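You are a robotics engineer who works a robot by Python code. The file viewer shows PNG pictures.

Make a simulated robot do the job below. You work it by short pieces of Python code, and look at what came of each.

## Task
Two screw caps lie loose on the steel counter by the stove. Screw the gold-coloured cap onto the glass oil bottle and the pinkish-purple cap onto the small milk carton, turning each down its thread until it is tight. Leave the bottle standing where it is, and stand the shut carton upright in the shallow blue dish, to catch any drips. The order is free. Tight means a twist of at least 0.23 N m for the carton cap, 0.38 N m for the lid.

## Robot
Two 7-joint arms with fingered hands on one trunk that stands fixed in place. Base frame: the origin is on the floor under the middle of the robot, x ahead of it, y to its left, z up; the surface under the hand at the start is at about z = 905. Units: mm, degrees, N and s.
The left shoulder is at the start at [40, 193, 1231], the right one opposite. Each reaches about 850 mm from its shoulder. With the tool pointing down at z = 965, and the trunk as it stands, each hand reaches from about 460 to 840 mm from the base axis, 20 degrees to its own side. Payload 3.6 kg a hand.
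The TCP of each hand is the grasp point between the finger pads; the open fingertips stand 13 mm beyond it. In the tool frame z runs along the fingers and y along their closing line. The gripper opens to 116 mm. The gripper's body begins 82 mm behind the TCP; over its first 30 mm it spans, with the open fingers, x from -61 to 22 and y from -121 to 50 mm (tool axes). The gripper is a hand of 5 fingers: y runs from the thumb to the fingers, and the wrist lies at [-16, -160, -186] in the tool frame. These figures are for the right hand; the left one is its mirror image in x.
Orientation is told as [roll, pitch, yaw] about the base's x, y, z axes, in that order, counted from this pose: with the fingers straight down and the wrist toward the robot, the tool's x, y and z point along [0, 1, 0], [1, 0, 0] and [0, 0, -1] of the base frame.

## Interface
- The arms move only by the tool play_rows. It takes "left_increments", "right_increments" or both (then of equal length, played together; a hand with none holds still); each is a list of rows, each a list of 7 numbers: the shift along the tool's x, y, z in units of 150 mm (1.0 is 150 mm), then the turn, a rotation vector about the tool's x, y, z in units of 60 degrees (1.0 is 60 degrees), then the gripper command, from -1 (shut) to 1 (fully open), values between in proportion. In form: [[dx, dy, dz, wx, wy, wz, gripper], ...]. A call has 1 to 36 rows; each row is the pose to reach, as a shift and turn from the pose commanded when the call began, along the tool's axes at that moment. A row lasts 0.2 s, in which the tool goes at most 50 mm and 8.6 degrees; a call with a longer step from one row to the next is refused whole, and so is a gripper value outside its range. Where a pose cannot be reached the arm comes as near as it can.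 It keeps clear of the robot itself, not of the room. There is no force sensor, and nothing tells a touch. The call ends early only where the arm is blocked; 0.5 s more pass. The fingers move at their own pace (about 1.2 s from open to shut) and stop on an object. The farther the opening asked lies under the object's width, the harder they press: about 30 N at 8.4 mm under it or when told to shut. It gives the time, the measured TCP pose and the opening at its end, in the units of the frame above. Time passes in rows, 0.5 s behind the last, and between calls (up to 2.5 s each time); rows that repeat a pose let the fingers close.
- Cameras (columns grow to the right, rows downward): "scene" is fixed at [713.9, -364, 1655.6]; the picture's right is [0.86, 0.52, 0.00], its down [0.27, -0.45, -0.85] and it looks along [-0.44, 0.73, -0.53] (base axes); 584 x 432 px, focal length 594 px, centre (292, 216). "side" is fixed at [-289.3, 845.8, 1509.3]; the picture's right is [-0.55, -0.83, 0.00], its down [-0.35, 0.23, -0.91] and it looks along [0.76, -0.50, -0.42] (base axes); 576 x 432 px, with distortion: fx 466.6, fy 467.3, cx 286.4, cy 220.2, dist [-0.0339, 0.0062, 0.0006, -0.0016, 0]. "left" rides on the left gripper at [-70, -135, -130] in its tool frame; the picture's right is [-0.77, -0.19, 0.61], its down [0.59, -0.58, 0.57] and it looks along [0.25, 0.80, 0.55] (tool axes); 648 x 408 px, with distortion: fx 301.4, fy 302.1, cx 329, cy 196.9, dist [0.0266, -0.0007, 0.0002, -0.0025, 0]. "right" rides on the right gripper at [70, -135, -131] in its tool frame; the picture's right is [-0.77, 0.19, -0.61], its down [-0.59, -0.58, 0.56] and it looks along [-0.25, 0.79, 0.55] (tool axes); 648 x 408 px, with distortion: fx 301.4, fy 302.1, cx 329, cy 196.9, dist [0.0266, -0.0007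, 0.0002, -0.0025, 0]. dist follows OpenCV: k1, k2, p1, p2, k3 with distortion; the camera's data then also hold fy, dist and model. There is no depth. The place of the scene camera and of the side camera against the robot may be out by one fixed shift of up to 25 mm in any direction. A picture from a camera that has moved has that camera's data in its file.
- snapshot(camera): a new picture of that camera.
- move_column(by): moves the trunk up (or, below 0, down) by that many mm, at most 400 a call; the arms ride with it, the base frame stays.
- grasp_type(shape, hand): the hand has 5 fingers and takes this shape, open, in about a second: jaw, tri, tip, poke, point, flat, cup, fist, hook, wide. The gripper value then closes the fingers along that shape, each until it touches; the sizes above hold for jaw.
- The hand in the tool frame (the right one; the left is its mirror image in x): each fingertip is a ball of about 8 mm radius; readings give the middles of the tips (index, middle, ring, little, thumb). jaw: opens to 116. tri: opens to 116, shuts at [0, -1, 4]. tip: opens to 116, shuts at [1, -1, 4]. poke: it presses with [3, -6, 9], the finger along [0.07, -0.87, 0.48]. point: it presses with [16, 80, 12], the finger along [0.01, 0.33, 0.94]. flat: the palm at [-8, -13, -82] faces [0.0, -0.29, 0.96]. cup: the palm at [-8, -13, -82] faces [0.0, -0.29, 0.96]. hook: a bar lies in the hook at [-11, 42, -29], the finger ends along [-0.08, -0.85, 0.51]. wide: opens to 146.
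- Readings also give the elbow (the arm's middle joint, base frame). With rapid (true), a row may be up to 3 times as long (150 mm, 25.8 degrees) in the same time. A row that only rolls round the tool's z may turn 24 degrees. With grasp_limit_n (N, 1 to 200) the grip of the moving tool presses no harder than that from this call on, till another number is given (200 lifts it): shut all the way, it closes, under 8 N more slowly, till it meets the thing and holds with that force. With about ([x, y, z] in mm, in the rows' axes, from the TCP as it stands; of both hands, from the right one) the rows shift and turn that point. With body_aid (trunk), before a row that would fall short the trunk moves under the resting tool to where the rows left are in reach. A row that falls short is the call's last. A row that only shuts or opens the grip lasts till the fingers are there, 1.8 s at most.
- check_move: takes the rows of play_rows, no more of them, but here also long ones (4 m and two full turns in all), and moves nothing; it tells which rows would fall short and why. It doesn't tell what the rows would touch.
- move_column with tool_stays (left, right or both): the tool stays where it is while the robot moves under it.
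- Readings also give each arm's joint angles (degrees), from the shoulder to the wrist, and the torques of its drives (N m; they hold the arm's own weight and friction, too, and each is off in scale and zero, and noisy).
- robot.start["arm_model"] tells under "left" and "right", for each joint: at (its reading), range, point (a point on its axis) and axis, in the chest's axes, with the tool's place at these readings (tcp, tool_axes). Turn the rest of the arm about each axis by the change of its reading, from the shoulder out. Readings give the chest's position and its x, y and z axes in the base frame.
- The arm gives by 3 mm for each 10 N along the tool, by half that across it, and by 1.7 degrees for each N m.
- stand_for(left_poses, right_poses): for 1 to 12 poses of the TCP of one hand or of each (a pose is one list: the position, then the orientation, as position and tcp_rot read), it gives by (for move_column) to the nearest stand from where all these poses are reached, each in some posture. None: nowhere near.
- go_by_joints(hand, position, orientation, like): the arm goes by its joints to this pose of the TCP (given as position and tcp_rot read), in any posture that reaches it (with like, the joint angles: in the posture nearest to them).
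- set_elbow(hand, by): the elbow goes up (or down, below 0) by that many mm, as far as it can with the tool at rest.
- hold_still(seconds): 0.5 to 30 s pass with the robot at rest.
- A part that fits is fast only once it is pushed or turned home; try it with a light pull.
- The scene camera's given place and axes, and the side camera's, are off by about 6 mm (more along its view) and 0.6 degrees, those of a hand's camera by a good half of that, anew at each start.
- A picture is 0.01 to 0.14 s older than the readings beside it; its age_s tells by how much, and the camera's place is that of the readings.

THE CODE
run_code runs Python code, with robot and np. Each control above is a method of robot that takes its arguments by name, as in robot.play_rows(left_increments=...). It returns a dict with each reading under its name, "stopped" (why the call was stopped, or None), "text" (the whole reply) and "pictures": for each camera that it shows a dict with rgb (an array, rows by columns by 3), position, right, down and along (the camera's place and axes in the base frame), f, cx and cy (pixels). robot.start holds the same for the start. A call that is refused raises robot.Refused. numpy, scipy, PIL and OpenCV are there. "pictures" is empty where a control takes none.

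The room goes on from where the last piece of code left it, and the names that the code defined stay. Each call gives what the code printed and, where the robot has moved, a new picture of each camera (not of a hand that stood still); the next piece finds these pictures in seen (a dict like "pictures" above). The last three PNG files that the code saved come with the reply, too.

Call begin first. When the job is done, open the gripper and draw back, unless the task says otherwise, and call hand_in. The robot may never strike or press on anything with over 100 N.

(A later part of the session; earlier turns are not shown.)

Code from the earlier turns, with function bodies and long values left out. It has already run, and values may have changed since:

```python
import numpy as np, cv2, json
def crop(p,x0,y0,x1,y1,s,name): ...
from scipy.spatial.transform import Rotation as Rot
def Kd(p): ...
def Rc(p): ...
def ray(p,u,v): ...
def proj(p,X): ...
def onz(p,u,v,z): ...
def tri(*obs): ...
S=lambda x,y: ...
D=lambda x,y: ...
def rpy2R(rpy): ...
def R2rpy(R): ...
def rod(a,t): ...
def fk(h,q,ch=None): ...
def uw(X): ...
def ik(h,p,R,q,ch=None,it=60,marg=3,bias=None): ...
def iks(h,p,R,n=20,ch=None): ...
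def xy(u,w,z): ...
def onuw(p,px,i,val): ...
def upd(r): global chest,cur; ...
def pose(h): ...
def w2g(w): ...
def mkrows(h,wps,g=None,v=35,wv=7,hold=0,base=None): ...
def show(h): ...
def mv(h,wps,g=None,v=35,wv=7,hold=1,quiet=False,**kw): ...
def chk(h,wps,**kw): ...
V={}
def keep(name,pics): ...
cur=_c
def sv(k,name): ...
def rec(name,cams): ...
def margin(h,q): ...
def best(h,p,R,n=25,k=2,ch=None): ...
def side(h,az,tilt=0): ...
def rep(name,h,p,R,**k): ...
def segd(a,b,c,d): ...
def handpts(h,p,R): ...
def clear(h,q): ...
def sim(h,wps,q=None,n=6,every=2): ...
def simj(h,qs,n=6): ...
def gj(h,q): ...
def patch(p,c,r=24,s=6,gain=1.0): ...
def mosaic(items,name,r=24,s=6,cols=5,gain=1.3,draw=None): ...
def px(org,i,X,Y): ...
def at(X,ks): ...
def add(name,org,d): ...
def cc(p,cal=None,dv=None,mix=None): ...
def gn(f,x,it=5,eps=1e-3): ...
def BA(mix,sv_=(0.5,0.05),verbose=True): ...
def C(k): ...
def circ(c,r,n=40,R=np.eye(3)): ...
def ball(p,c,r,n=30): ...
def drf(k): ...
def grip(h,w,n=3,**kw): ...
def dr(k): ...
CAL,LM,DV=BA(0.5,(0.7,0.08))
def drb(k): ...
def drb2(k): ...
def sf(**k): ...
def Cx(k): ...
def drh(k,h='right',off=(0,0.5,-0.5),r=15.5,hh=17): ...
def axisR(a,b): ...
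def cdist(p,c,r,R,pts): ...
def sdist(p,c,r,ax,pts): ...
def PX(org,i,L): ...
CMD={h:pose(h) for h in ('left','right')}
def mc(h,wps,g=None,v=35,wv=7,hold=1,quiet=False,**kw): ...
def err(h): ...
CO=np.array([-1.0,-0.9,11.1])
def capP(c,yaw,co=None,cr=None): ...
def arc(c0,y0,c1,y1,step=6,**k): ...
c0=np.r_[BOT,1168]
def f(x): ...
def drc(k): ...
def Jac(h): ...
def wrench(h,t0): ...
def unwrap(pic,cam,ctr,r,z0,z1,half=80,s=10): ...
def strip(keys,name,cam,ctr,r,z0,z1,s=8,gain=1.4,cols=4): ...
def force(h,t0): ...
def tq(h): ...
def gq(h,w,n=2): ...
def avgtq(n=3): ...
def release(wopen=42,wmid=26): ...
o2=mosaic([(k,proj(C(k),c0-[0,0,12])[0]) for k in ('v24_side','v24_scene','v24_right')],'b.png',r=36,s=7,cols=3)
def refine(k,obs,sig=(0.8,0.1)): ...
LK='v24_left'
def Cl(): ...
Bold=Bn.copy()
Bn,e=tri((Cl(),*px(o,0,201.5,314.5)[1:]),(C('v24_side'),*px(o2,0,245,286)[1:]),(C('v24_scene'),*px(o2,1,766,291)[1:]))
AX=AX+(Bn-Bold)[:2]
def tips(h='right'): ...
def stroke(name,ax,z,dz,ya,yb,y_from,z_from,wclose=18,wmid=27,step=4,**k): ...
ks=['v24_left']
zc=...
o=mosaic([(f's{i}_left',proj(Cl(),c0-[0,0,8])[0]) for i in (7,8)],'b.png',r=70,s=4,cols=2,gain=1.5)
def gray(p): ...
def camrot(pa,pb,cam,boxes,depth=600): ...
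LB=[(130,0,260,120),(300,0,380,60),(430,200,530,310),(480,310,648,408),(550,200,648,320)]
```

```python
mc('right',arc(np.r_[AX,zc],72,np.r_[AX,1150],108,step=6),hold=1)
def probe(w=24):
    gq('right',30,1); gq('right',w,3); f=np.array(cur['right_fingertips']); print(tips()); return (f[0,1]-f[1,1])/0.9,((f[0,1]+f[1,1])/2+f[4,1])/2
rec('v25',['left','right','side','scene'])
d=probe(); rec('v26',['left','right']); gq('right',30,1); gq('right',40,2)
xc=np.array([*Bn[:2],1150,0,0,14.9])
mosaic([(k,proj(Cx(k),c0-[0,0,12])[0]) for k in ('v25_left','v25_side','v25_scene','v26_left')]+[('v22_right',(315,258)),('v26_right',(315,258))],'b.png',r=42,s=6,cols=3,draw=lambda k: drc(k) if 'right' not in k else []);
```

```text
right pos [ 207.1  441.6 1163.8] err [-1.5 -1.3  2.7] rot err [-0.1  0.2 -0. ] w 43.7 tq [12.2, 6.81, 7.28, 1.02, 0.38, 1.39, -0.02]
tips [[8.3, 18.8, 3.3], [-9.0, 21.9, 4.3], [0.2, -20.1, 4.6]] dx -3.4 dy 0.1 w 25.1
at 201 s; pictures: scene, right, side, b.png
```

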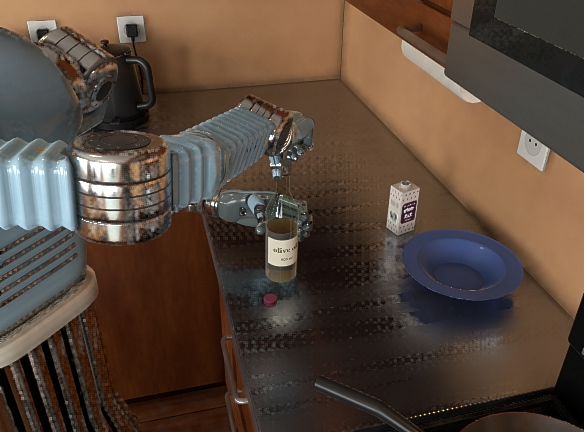

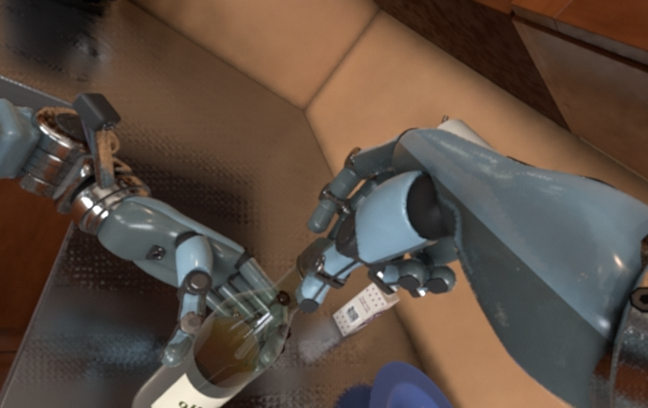

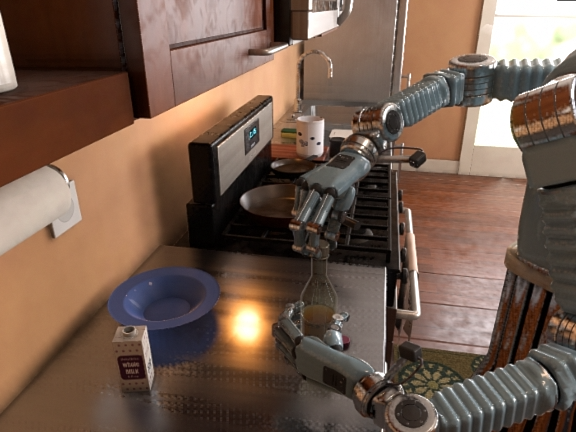

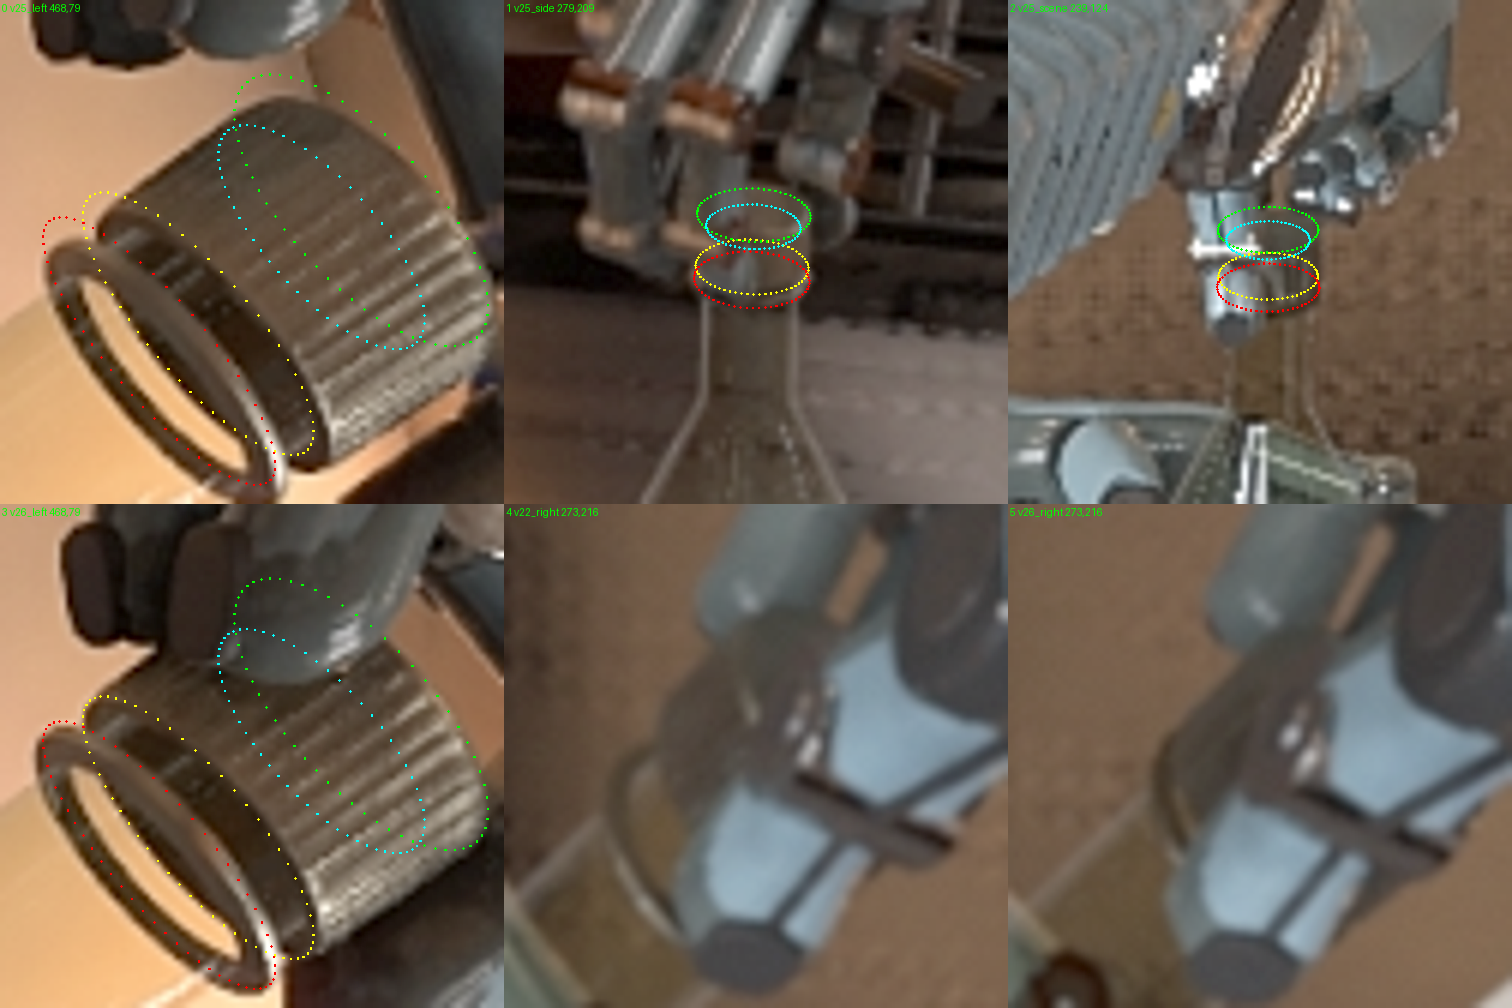

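```python
AX=AX+[3.3,-0.8]
mc('right',[capP(np.r_[AX,1150],108)],v=4,hold=1); rec('v27',['left'])
d=probe(); rec('v28',['left','right']); gq('right',30,1); gq('right',40,2)
mc('right',arc(np.r_[AX,1150],108,np.r_[AX,1150],78,step=6),hold=1)
d=probe(); rec('v29',['left','right']); gq('right',30,1); gq('right',40,2)
mosaic([(k,proj(Cx(k),c0-[0,0,12])[0]) for k in ('v27_left','v28_left','v29_left')]+[(k,(315,258)) for k in ('v22_right','v28_right','v29_right')],'b.png',r=42,s=6,cols=3,draw=lambda k: drc(k) if 'right' not in k else []);
```

```text
right pos [ 211.   439.6 1162.8] err [-0.9 -2.5  1.7] rot err [ 0.  -0.  -0.1] w 40.8 tq [11.51, 6.48, 7.36, 0.15, 0.44, 1.28, -0.12]
tips [[8.7, 19.2, 5.9], [-8.9, 20.7, 4.7], [-0.2, -20.8, 4.5]] dx -1.7 dy -0.4 w 24.4
right pos [ 210.3  440.4 1163.9] err [-1.1 -2.1  2.8] rot err [ 0.1 -0.   0.2] w 39.5 tq [10.86, 7.45, 7.72, 0.65, -0.66, 0.4, -0.19]
tips [[9.8, 19.7, 5.5], [-9.6, 22.8, 5.1], [-0.7, -20.5, 3.7]] dx -3.4 dy 0.4 w 24.5
at 213 s; pictures: scene, right, side, b.png
```

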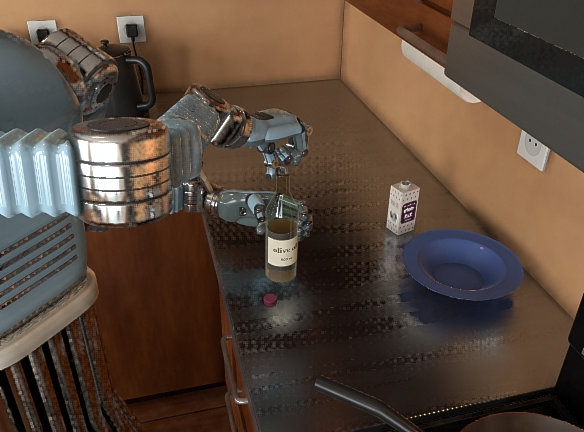

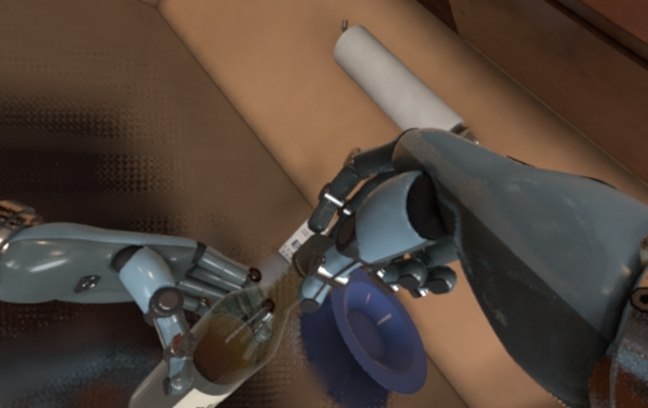

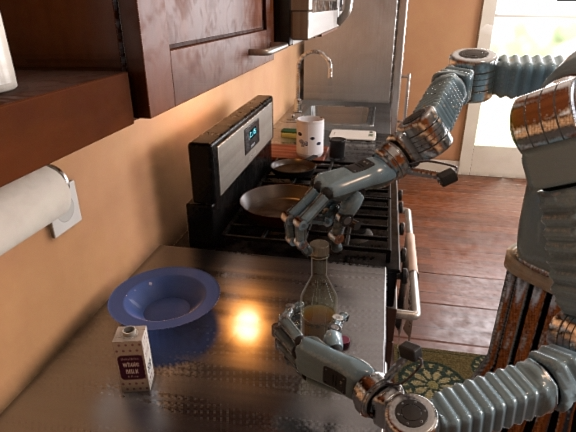

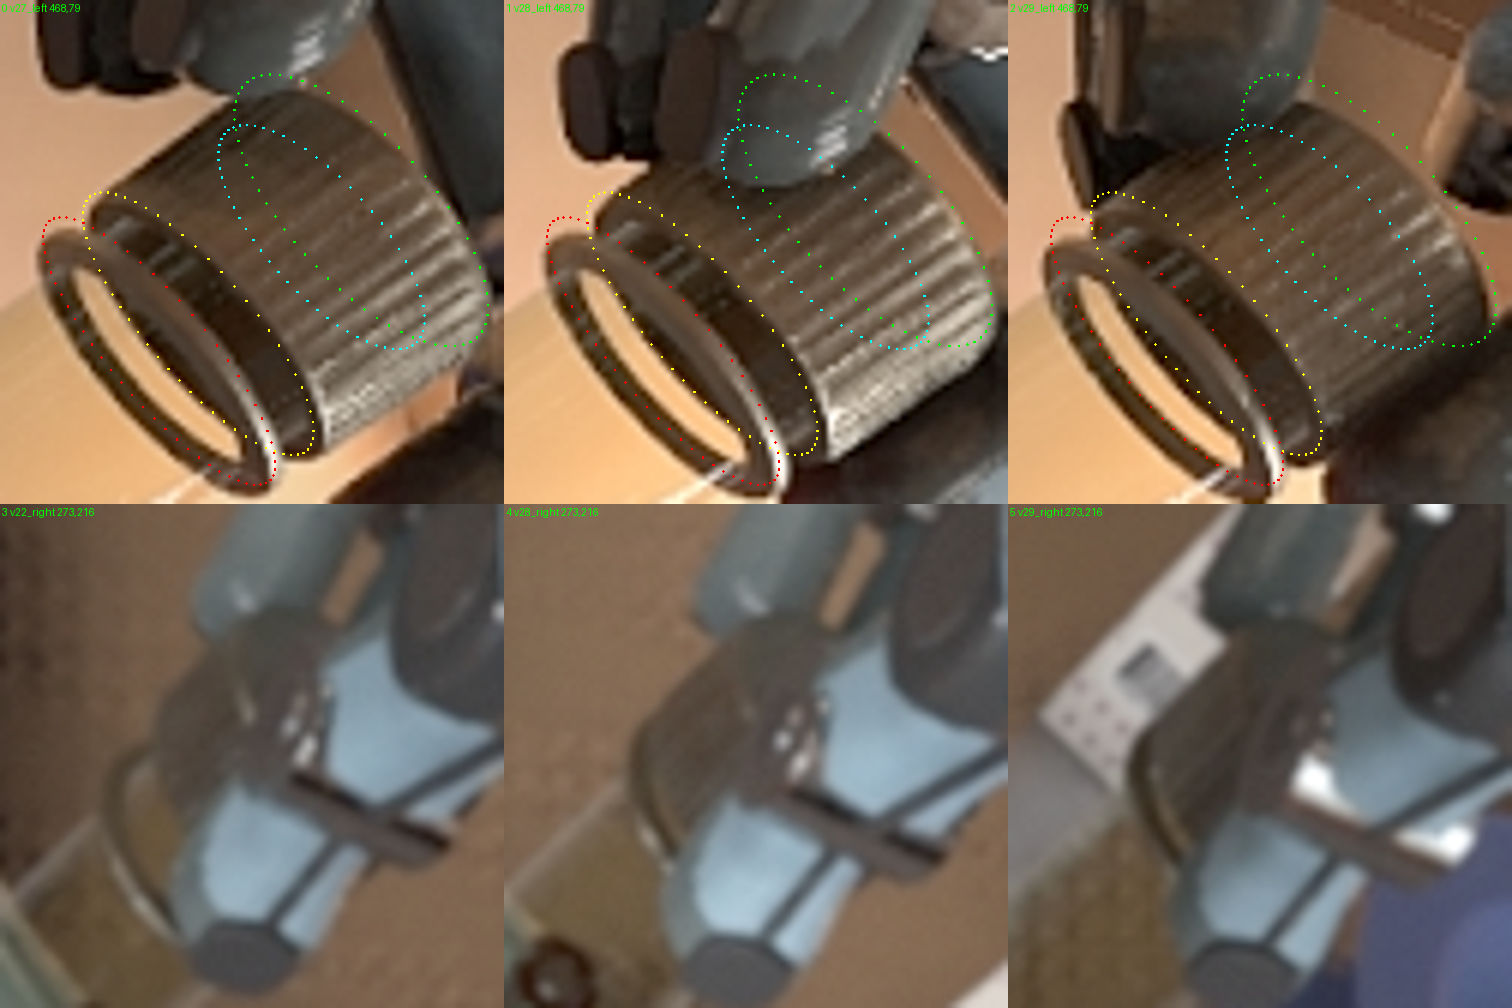

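```python
def snapL(name):
    rec(name,['left']); return V[name+'_left']
def tighten(name,ax,z,ya,yb,step=3,lim=1.0,boxes=LB,wmid=27,wclose=0,**k):
    base=snapL(name+'_0'); gq('right',wmid,2); gq('right',max(wclose,wmid-9),2); gq('right',wclose,2)
    rot=camrot(base,snapL(name+'_c'),Cl(),boxes); print('closed',rot[0],tips()); y=ya; ks=[name+'_0_left',name+'_c_left']; w0=cur['right_width']
    while y-step>=yb:
        mc('right',arc(np.r_[ax,z],y,np.r_[ax,z],y-step,step=step,**k),hold=0,quiet=True); y-=step
        rot=camrot(base,snapL(f'{name}_{y}'),Cl(),boxes); ks.append(f'{name}_{y}_left')
        t,R=pose('right'); f=np.array(cur['right_fingertips'])
        print(y,'Lrot',rot[0],'Rlag',np.degrees(Rot.from_matrix(R@CMD['right'][1].T).as_rotvec()),'tips',f[[0,1,4],1],'w',cur['right_width'],'J7',cur['right_joint torques'][4:])
        if rot[0][2]<-lim or cur['right_width']<w0-3: break
    return y,ks
CO=CO+[1.5,0,0]
mc('right',arc(np.r_[AX,1150],78,np.r_[AX,1150],120,step=6),hold=1)
y,ks=tighten('t1',AX,1150,120,93)
strip(ks,'a.png',Cl(),Bn,14.9,1140,1172,s=8)
```

```text
right pos [ 212.3  439.9 1161.7] err [-1.2 -2.9  0.6] rot err [-0.1  0.4  0.2] w 40.5 tq [12.42, 5.03, 6.7, 2.35, 1.07, 0.97, -0.05]
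closed [0.153, -0.073, 0.029] tips [[9.9, 18.8, 5.6], [-9.1, 18.3, 4.0], [0.4, -18.2, 5.2]] dx 0.6 dy 0.2 w 15.1
117 Lrot [0.117, -0.052, 0.043] Rlag [-0.4 -0.4 -0.2] tips [ 19.2  19.7 -19.3] w 15.4 J7 [1.26, 1.21, -0.09]
114 Lrot [0.123, -0.011, -0.075] Rlag [0.1 0.  0.2] tips [ 18.   18.5 -19.3] w 15.4 J7 [1.16, 1.48, 0.02]
111 Lrot [0.091, -0.018, -0.16] Rlag [-0.3 -0.1  0.4] tips [ 18.   19.  -19.7] w 15.3 J7 [0.88, 1.81, 0.06]
108 Lrot [0.082, -0.016, -0.288] Rlag [-0.2  0.   0.3] tips [ 18.   19.  -19.7] w 15.3 J7 [0.93, 1.84, 0.14]
105 Lrot [0.11, -0.028, -0.414] Rlag [-0.1 -0.1  0.4] tips [ 18.   19.  -19.7] w 15.4 J7 [0.92, 2.18, 0.25]
102 Lrot [0.039, -0.072, -0.491] Rlag [-0.2 -0.   0.6] tips [ 17.5  19.  -18.9] w 15.6 J7 [0.65, 2.12, 0.26]
99 Lrot [0.079, -0.07, -0.449] Rlag [-0.2 -0.4  0.5] tips [ 17.5  19.  -18.9] w 15.6 J7 [0.42, 1.78, 0.33]
96 Lrot [0.067, -0.068, -0.46] Rlag [-0.2 -0.   0.4] tips [ 17.   20.3 -18.5] w 14.8 J7 [-0.09, 1.55, 0.02]
93 Lrot [0.106, 0.049, -0.175] Rlag [-0.2 -0.   0.1] tips [ 14.1  20.3 -15.4] w 20.5 J7 [-0.74, 0.96, -0.1]
at 226 s; pictures: scene, right, side, a.png
```

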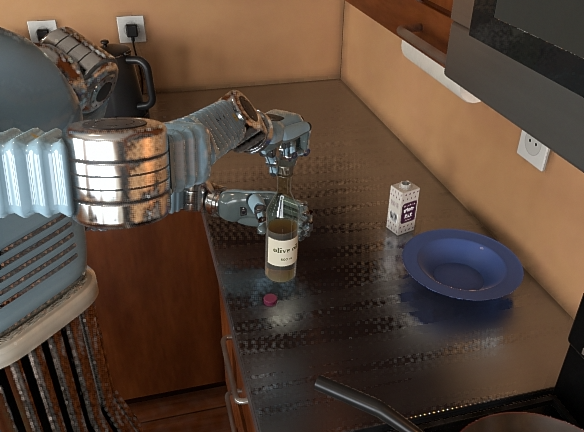

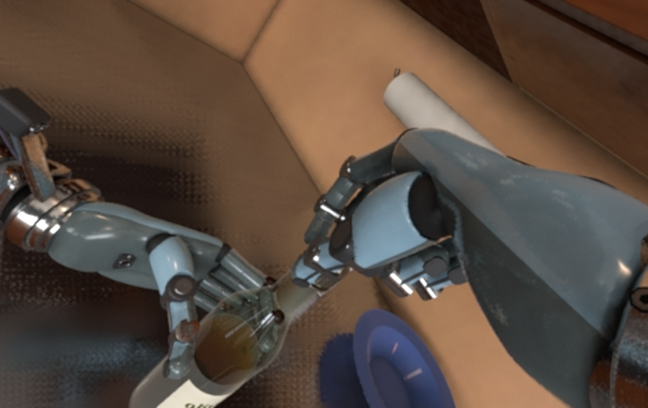

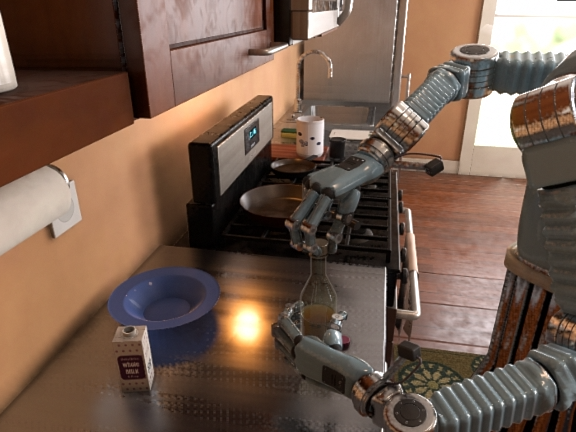

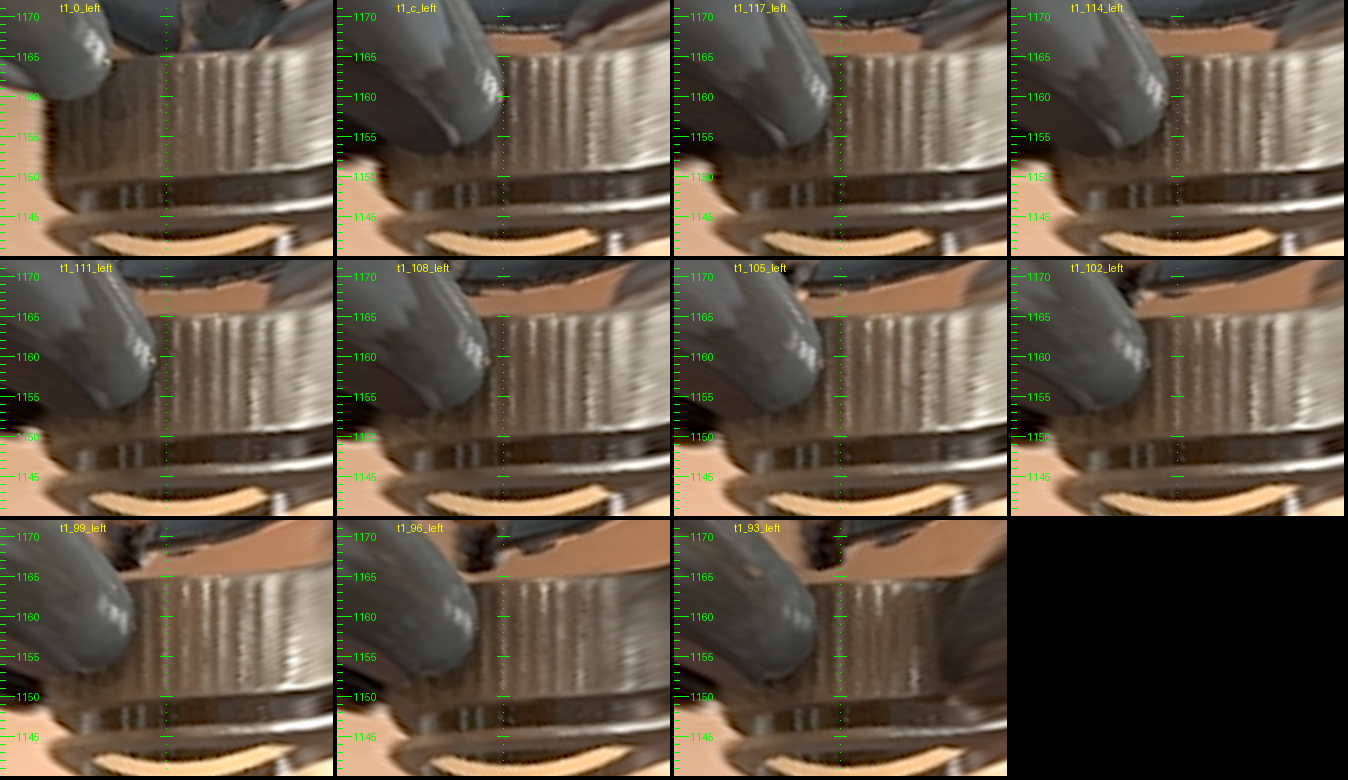

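```python
gq('right',22,1); gq('right',30,2); gq('right',44,2); rec('v30',['left','side','scene'])
mc('right',arc(np.r_[AX,1150],93,np.r_[AX,1150],120,step=6),hold=1)
y=120; BASE={}
while y>93:
    mc('right',arc(np.r_[AX,1150],y,np.r_[AX,1150],y-3,step=3),hold=0,quiet=True); y-=3
    t,R=pose('right'); BASE[y]=tq('right'); print(y,np.degrees(Rot.from_matrix(R@CMD['right'][1].T).as_rotvec()),cur['right_joint torques'],np.round(Jac('right')[5,4:],2).tolist())
mosaic([(k,proj(Cx(k),c0-[0,0,12])[0]) for k in ('v30_left','v30_side','v30_scene')],'b.png',r=42,s=6,cols=3,draw=drc);
mosaic([(k,(281,250)) for k in ('v0_scene','v23_scene','v30_scene')],'c.png',r=40,s=6,cols=3);
```

```text
right pos [ 211.4  440.  1162.4] err [-2.1 -2.8  1.3] rot err [-0.   0.1 -0.1] w 44.6 tq [11.8, 5.56, 6.49, 2.28, 1.08, 0.9, -0.06]
117 [ 0.  -0.1  0. ] [12.2, 6.25, 7.38, 1.42, 1.01, 1.01, -0.07] [-0.11, -0.61, -0.53]
114 [-0.  -0.1 -0.1] [11.22, 6.03, 6.89, 0.89, 0.89, 1.07, -0.1] [-0.16, -0.56, -0.53]
111 [-0.1 -0.1 -0.1] [11.65, 6.55, 7.57, 0.36, 0.68, 1.06, -0.1] [-0.21, -0.48, -0.53]
108 [-0.2 -0.1  0.1] [11.34, 8.7, 7.34, -0.01, 0.5, 1.24, -0.12] [-0.28, -0.4, -0.53]
105 [ 0.1  0.1 -0.1] [11.44, 9.32, 6.91, -0.74, 0.48, 1.27, -0.04] [-0.37, -0.3, -0.53]
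102 [ 0.1  0.3 -0.3] [10.59, 11.08, 7.04, -1.71, 0.32, 1.33, -0.16] [-0.47, -0.2, -0.53]
99 [ 0.2  0.  -0.1] [11.0, 8.03, 7.48, -0.39, 0.23, 1.39, -0.13] [-0.32, 0.37, -0.53]
96 [ 0.2 -0.2 -0.3] [11.11, 7.61, 7.12, -0.06, -0.02, 1.23, -0.17] [-0.26, 0.52, -0.53]
93 [ 0.  -0.1 -0.1] [10.87, 6.71, 7.83, 0.56, -0.29, 1.02, -0.08] [-0.23, 0.59, -0.53]
at 243 s; pictures: scene, right, side, b.png, c.png
```

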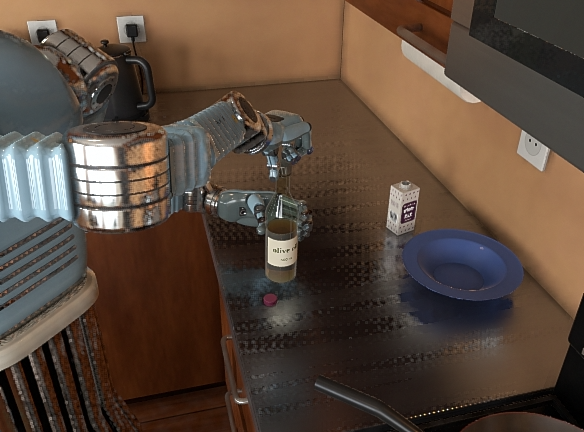

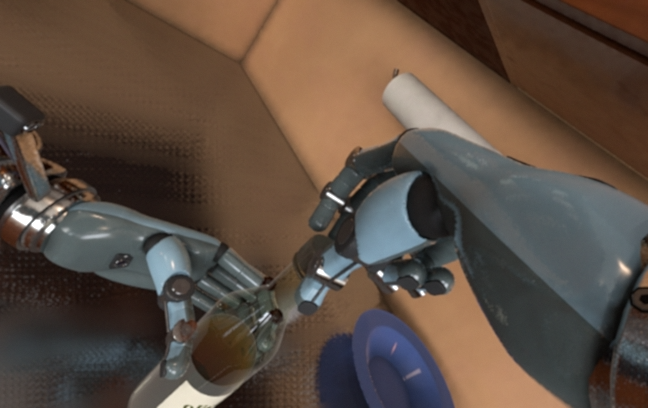

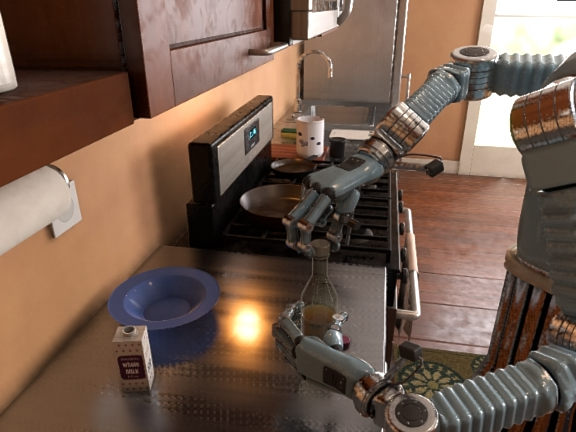

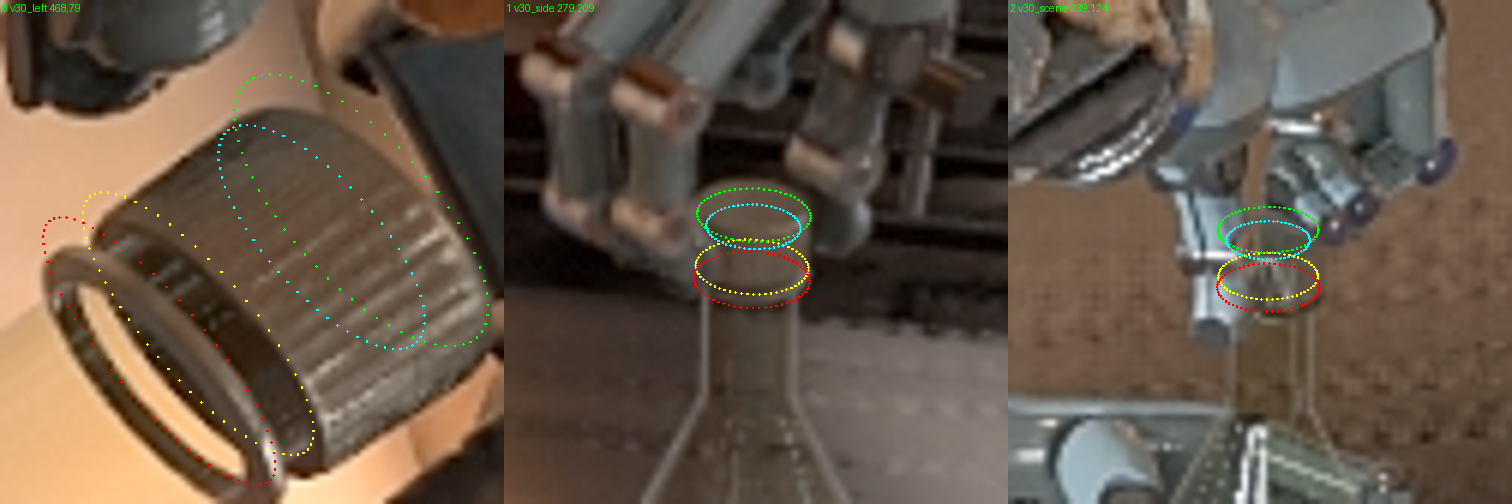

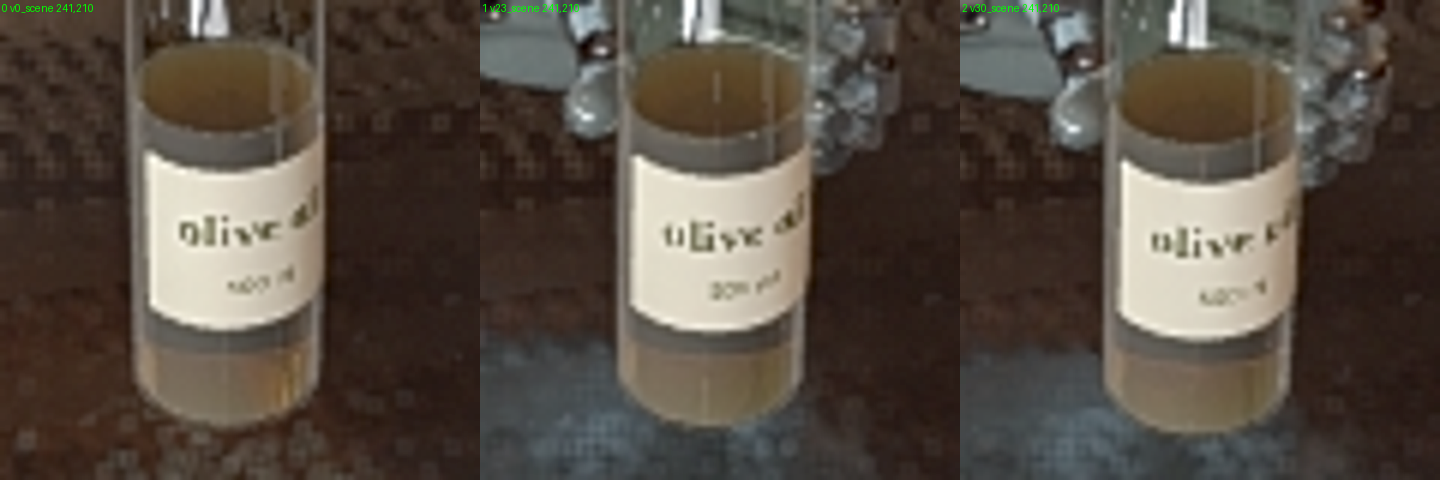

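```python
AX=AX+[2.0,-1.5]
mc('right',arc(np.r_[AX,1150],93,np.r_[AX,1150],122,step=6),hold=1); rec('v31',['left'])
d=probe(); rec('v32',['left','right']); print(camrot(V['v31_left'],V['v32_left'],Cl(),LB)); gq('right',30,1); gq('right',40,2)
mosaic([(k,proj(Cx(k),c0-[0,0,12])[0]) for k in ('v31_left','v32_left')]+[(k,(315,258)) for k in ('v22_right','v32_right')],'b.png',r=42,s=6,cols=2,draw=lambda k: drc(k) if 'right' not in k else []);
```

```text
right pos [ 213.5  439.2 1163.1] err [-2.  -2.1  2. ] rot err [ 0.2  0.2 -0.1] w 44.7 tq [12.48, 5.63, 6.49, 2.46, 1.09, 0.91, -0.05]
tips [[9.2, 21.0, 4.1], [-9.8, 21.4, 3.7], [0.3, -20.9, 2.8]] dx -0.4 dy 0.2 w 27.2
([0.072, -0.068, 0.002], 116, 0.05)
at 249 s; pictures: scene, right, side, b.png
```

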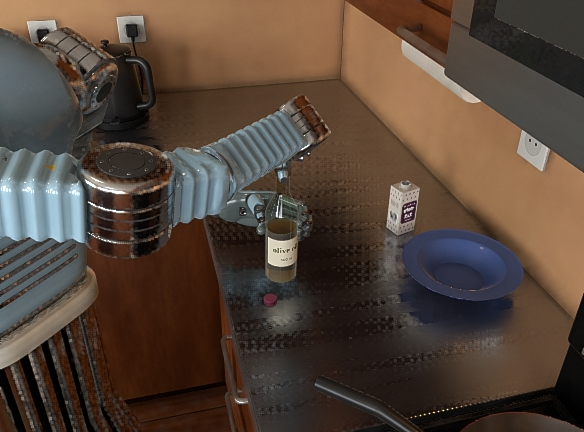

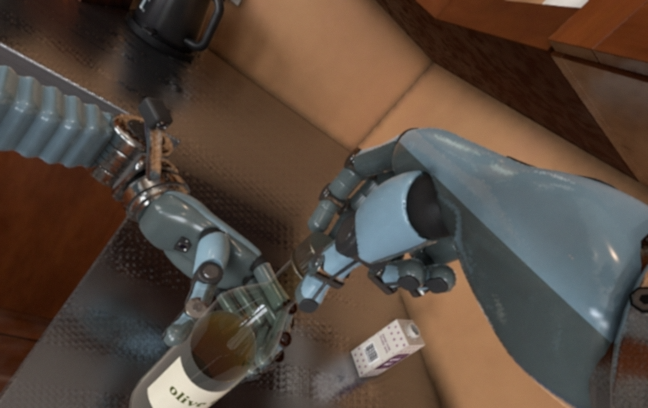

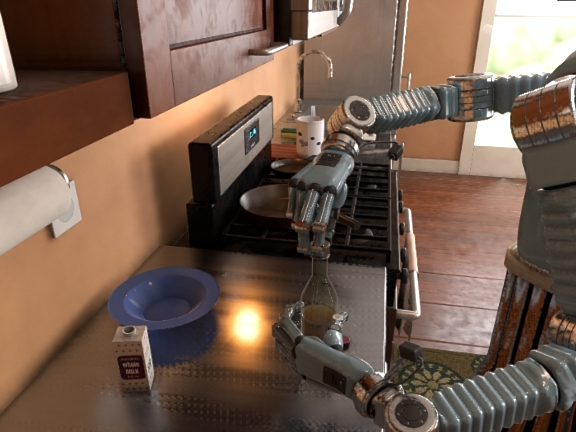

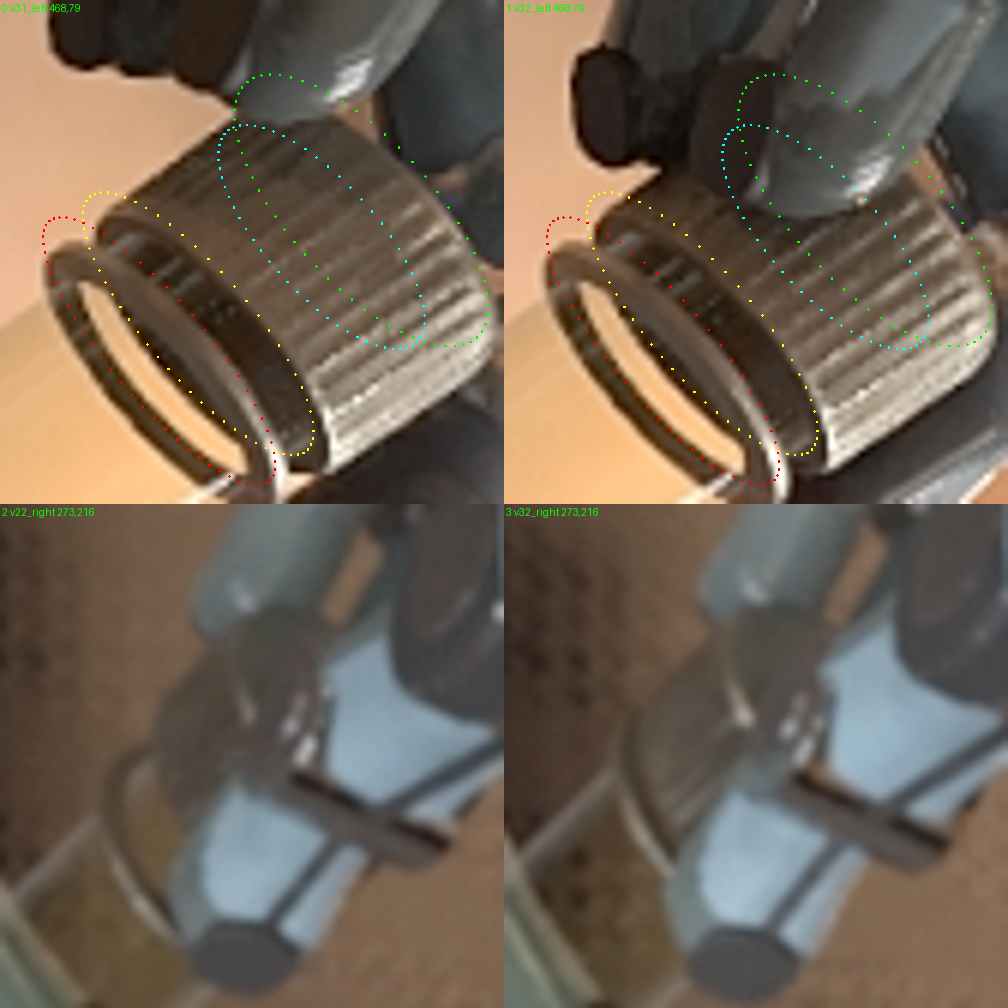

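```python
def tighten(name,ax,z,ya,yb,step=3,lim=1.2,boxes=LB,wmid=27,wclose=0,drift=0.0,asym=3.5,**k):
    base=snapL(name+'_0'); gq('right',wmid,2); gq('right',max(wclose,wmid-9),2); gq('right',wclose,3)
    rot=camrot(base,snapL(name+'_c'),Cl(),boxes); print('closed',rot[0],tips(),cur['right_joint torques'][4:]); y=ya; ks=[name+'_0_left',name+'_c_left']; pk=0
    co=np.array(k.pop('co',CO),float)
    while y-step>=yb:
        co=co+[drift*step,0,0]
        mc('right',arc(np.r_[ax,z],y,np.r_[ax,z],y-step,step=step,co=co,**k),hold=0,quiet=True); y-=step
        rot=camrot(base,snapL(f'{name}_{y}'),Cl(),boxes); ks.append(f'{name}_{y}_left'); rec(f'{name}_{y}',['right'])
        t,R=pose('right'); f=np.array(cur['right_fingertips']); pk=max(pk,-rot[0][2])
        print(y,'Lrot',rot[0],'Rlag',np.degrees(Rot.from_matrix(R@CMD['right'][1].T).as_rotvec()),'tx',f[[0,1,4],0],'ty',f[[0,1,4],1],'J',cur['right_joint torques'][4:],'LJ',cur['left_joint torques'][4:])
        if rot[0][2]<-lim or -rot[0][2]<pk-0.1 or abs(f[0,1]-f[1,1])>asym: break
    return y,ks,co
CO=CO+[1.0,0,0]
mc('right',[capP(np.r_[AX,1150],122)],hold=1)
y,ks,co=tighten('t2',AX,1150,122,92,drift=0.04)
strip(ks,'a.png',Cl(),Bn+[2.5,-2,0],14.9,1140,1172,s=8)
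```

```text
right pos [ 214.2  440.6 1163.5] err [-2.2 -1.3  2.4] rot err [ 0.1  0.  -0.2] w 41.2 tq [12.21, 5.72, 6.53, 1.97, 1.1, 0.83, -0.05]
closed [-0.077, -0.003, -0.075] tips [[9.7, 19.7, 5.0], [-9.3, 19.3, 4.6], [-0.8, -19.6, 5.3]] dx 0.4 dy -0.1 w 15.4 [1.44, 0.68, -0.04]
119 Lrot [-0.039, 0.003, -0.162] Rlag [-0.   0.1  0.1] tx [ 8.1 -9.7 -2.1] ty [ 20.3  17.5 -18.9] J [1.26, 0.94, -0.07] LJ [1.38, -0.21, -0.15]
116 Lrot [-0.033, -0.061, -0.182] Rlag [-0.1 -0.  -0. ] tx [  8.8 -10.1  -0.2] ty [ 19.6  18.4 -19.8] J [1.25, 1.34, -0.05] LJ [1.3, -0.46, -0.17]
113 Lrot [-0.052, -0.003, -0.235] Rlag [-0.3 -0.   0.1] tx [  8.8 -10.2  -1. ] ty [ 19.6  19.3 -18.5] J [1.19, 1.79, 0.1] LJ [1.29, -0.31, -0.2]
110 Lrot [-0.074, -0.012, -0.268] Rlag [-0.2 -0.1  0.5] tx [  9.4 -10.2  -1. ] ty [ 17.4  19.3 -18.5] J [0.97, 1.81, 0.03] LJ [1.03, -0.33, -0.18]
107 Lrot [-0.076, 0.008, -0.318] Rlag [-0.1 -0.3  0.1] tx [  9.4 -10.2  -1. ] ty [ 17.4  19.3 -18.5] J [0.74, 2.06, 0.03] LJ [0.99, -0.43, -0.19]
104 Lrot [-0.101, 0.151, -0.406] Rlag [-0.2 -0.1  0.4] tx [ 10.7 -10.2  -1. ] ty [ 18.3  19.3 -18.5] J [0.55, 2.15, 0.03] LJ [1.1, -0.52, -0.33]
101 Lrot [-0.125, 0.124, -0.493] Rlag [-0.2 -0.1  0.3] tx [ 10.7 -10.4  -1. ] ty [ 18.3  20.6 -18.5] J [0.55, 2.07, 0.11] LJ [0.87, -0.27, -0.3]
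98 Lrot [-0.048, 0.143, -0.583] Rlag [-0.2 -0.2  0.4] tx [ 10.7 -10.4  -1. ] ty [ 18.3  20.6 -18.5] J [0.23, 1.08, 0.17] LJ [0.44, 0.07, -0.43]
95 Lrot [-0.043, 0.26, -0.393] Rlag [-0.1  0.1  0.3] tx [  9.  -10.4   4. ] ty [ 16.2  20.6 -18.4] J [-0.46, 1.11, -0.03] LJ [0.87, -0.62, -0.34]
at 261 s; pictures: scene, right, side, a.png
```

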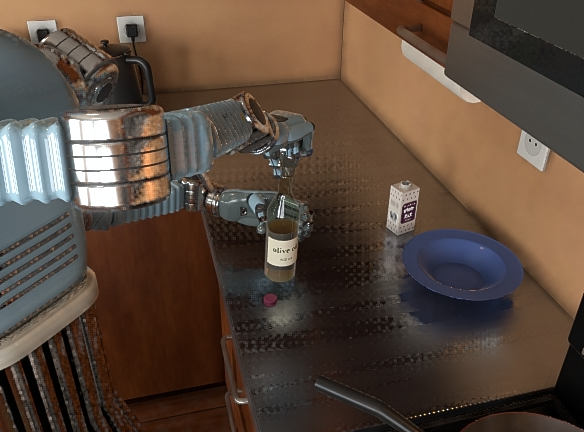

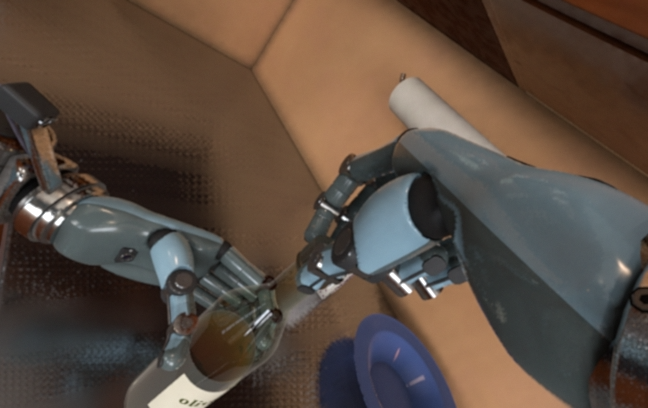

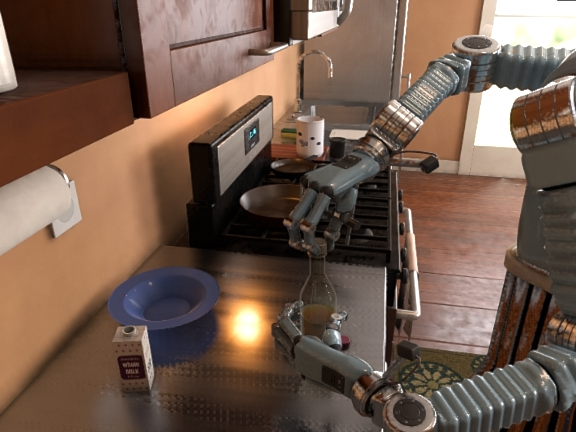

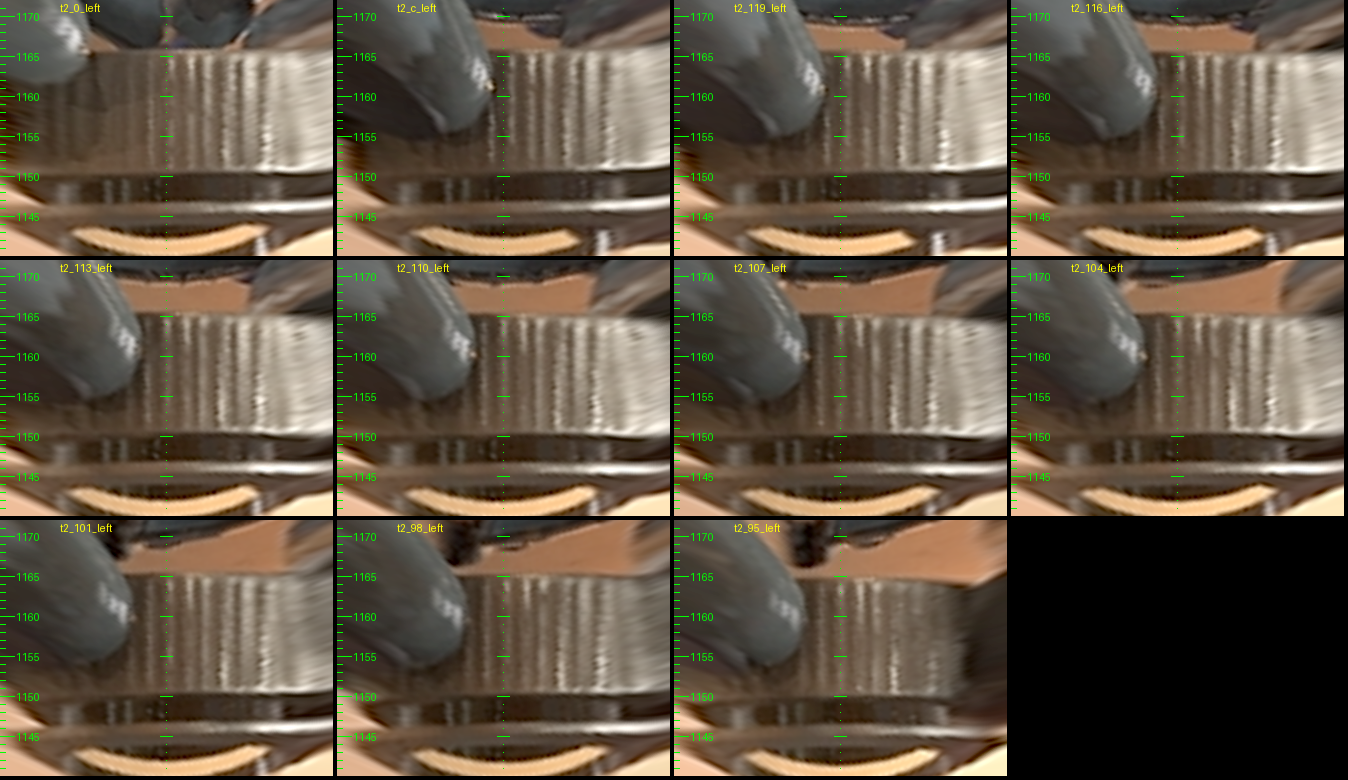

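```python
gq('right',22,1); gq('right',30,2); gq('right',44,2); rec('v33',['left','side','scene'])
mosaic([(f't2_{y}_right',(335,250)) for y in (119,110,104,98)],'a.png',r=70,s=5,cols=2);
mosaic([(f't2_{y}_left',(520,115)) for y in (119,110,104,98)],'b.png',r=70,s=5,cols=2);
```

```text
at 264 s; pictures: scene, right, side, a.png, b.png
```

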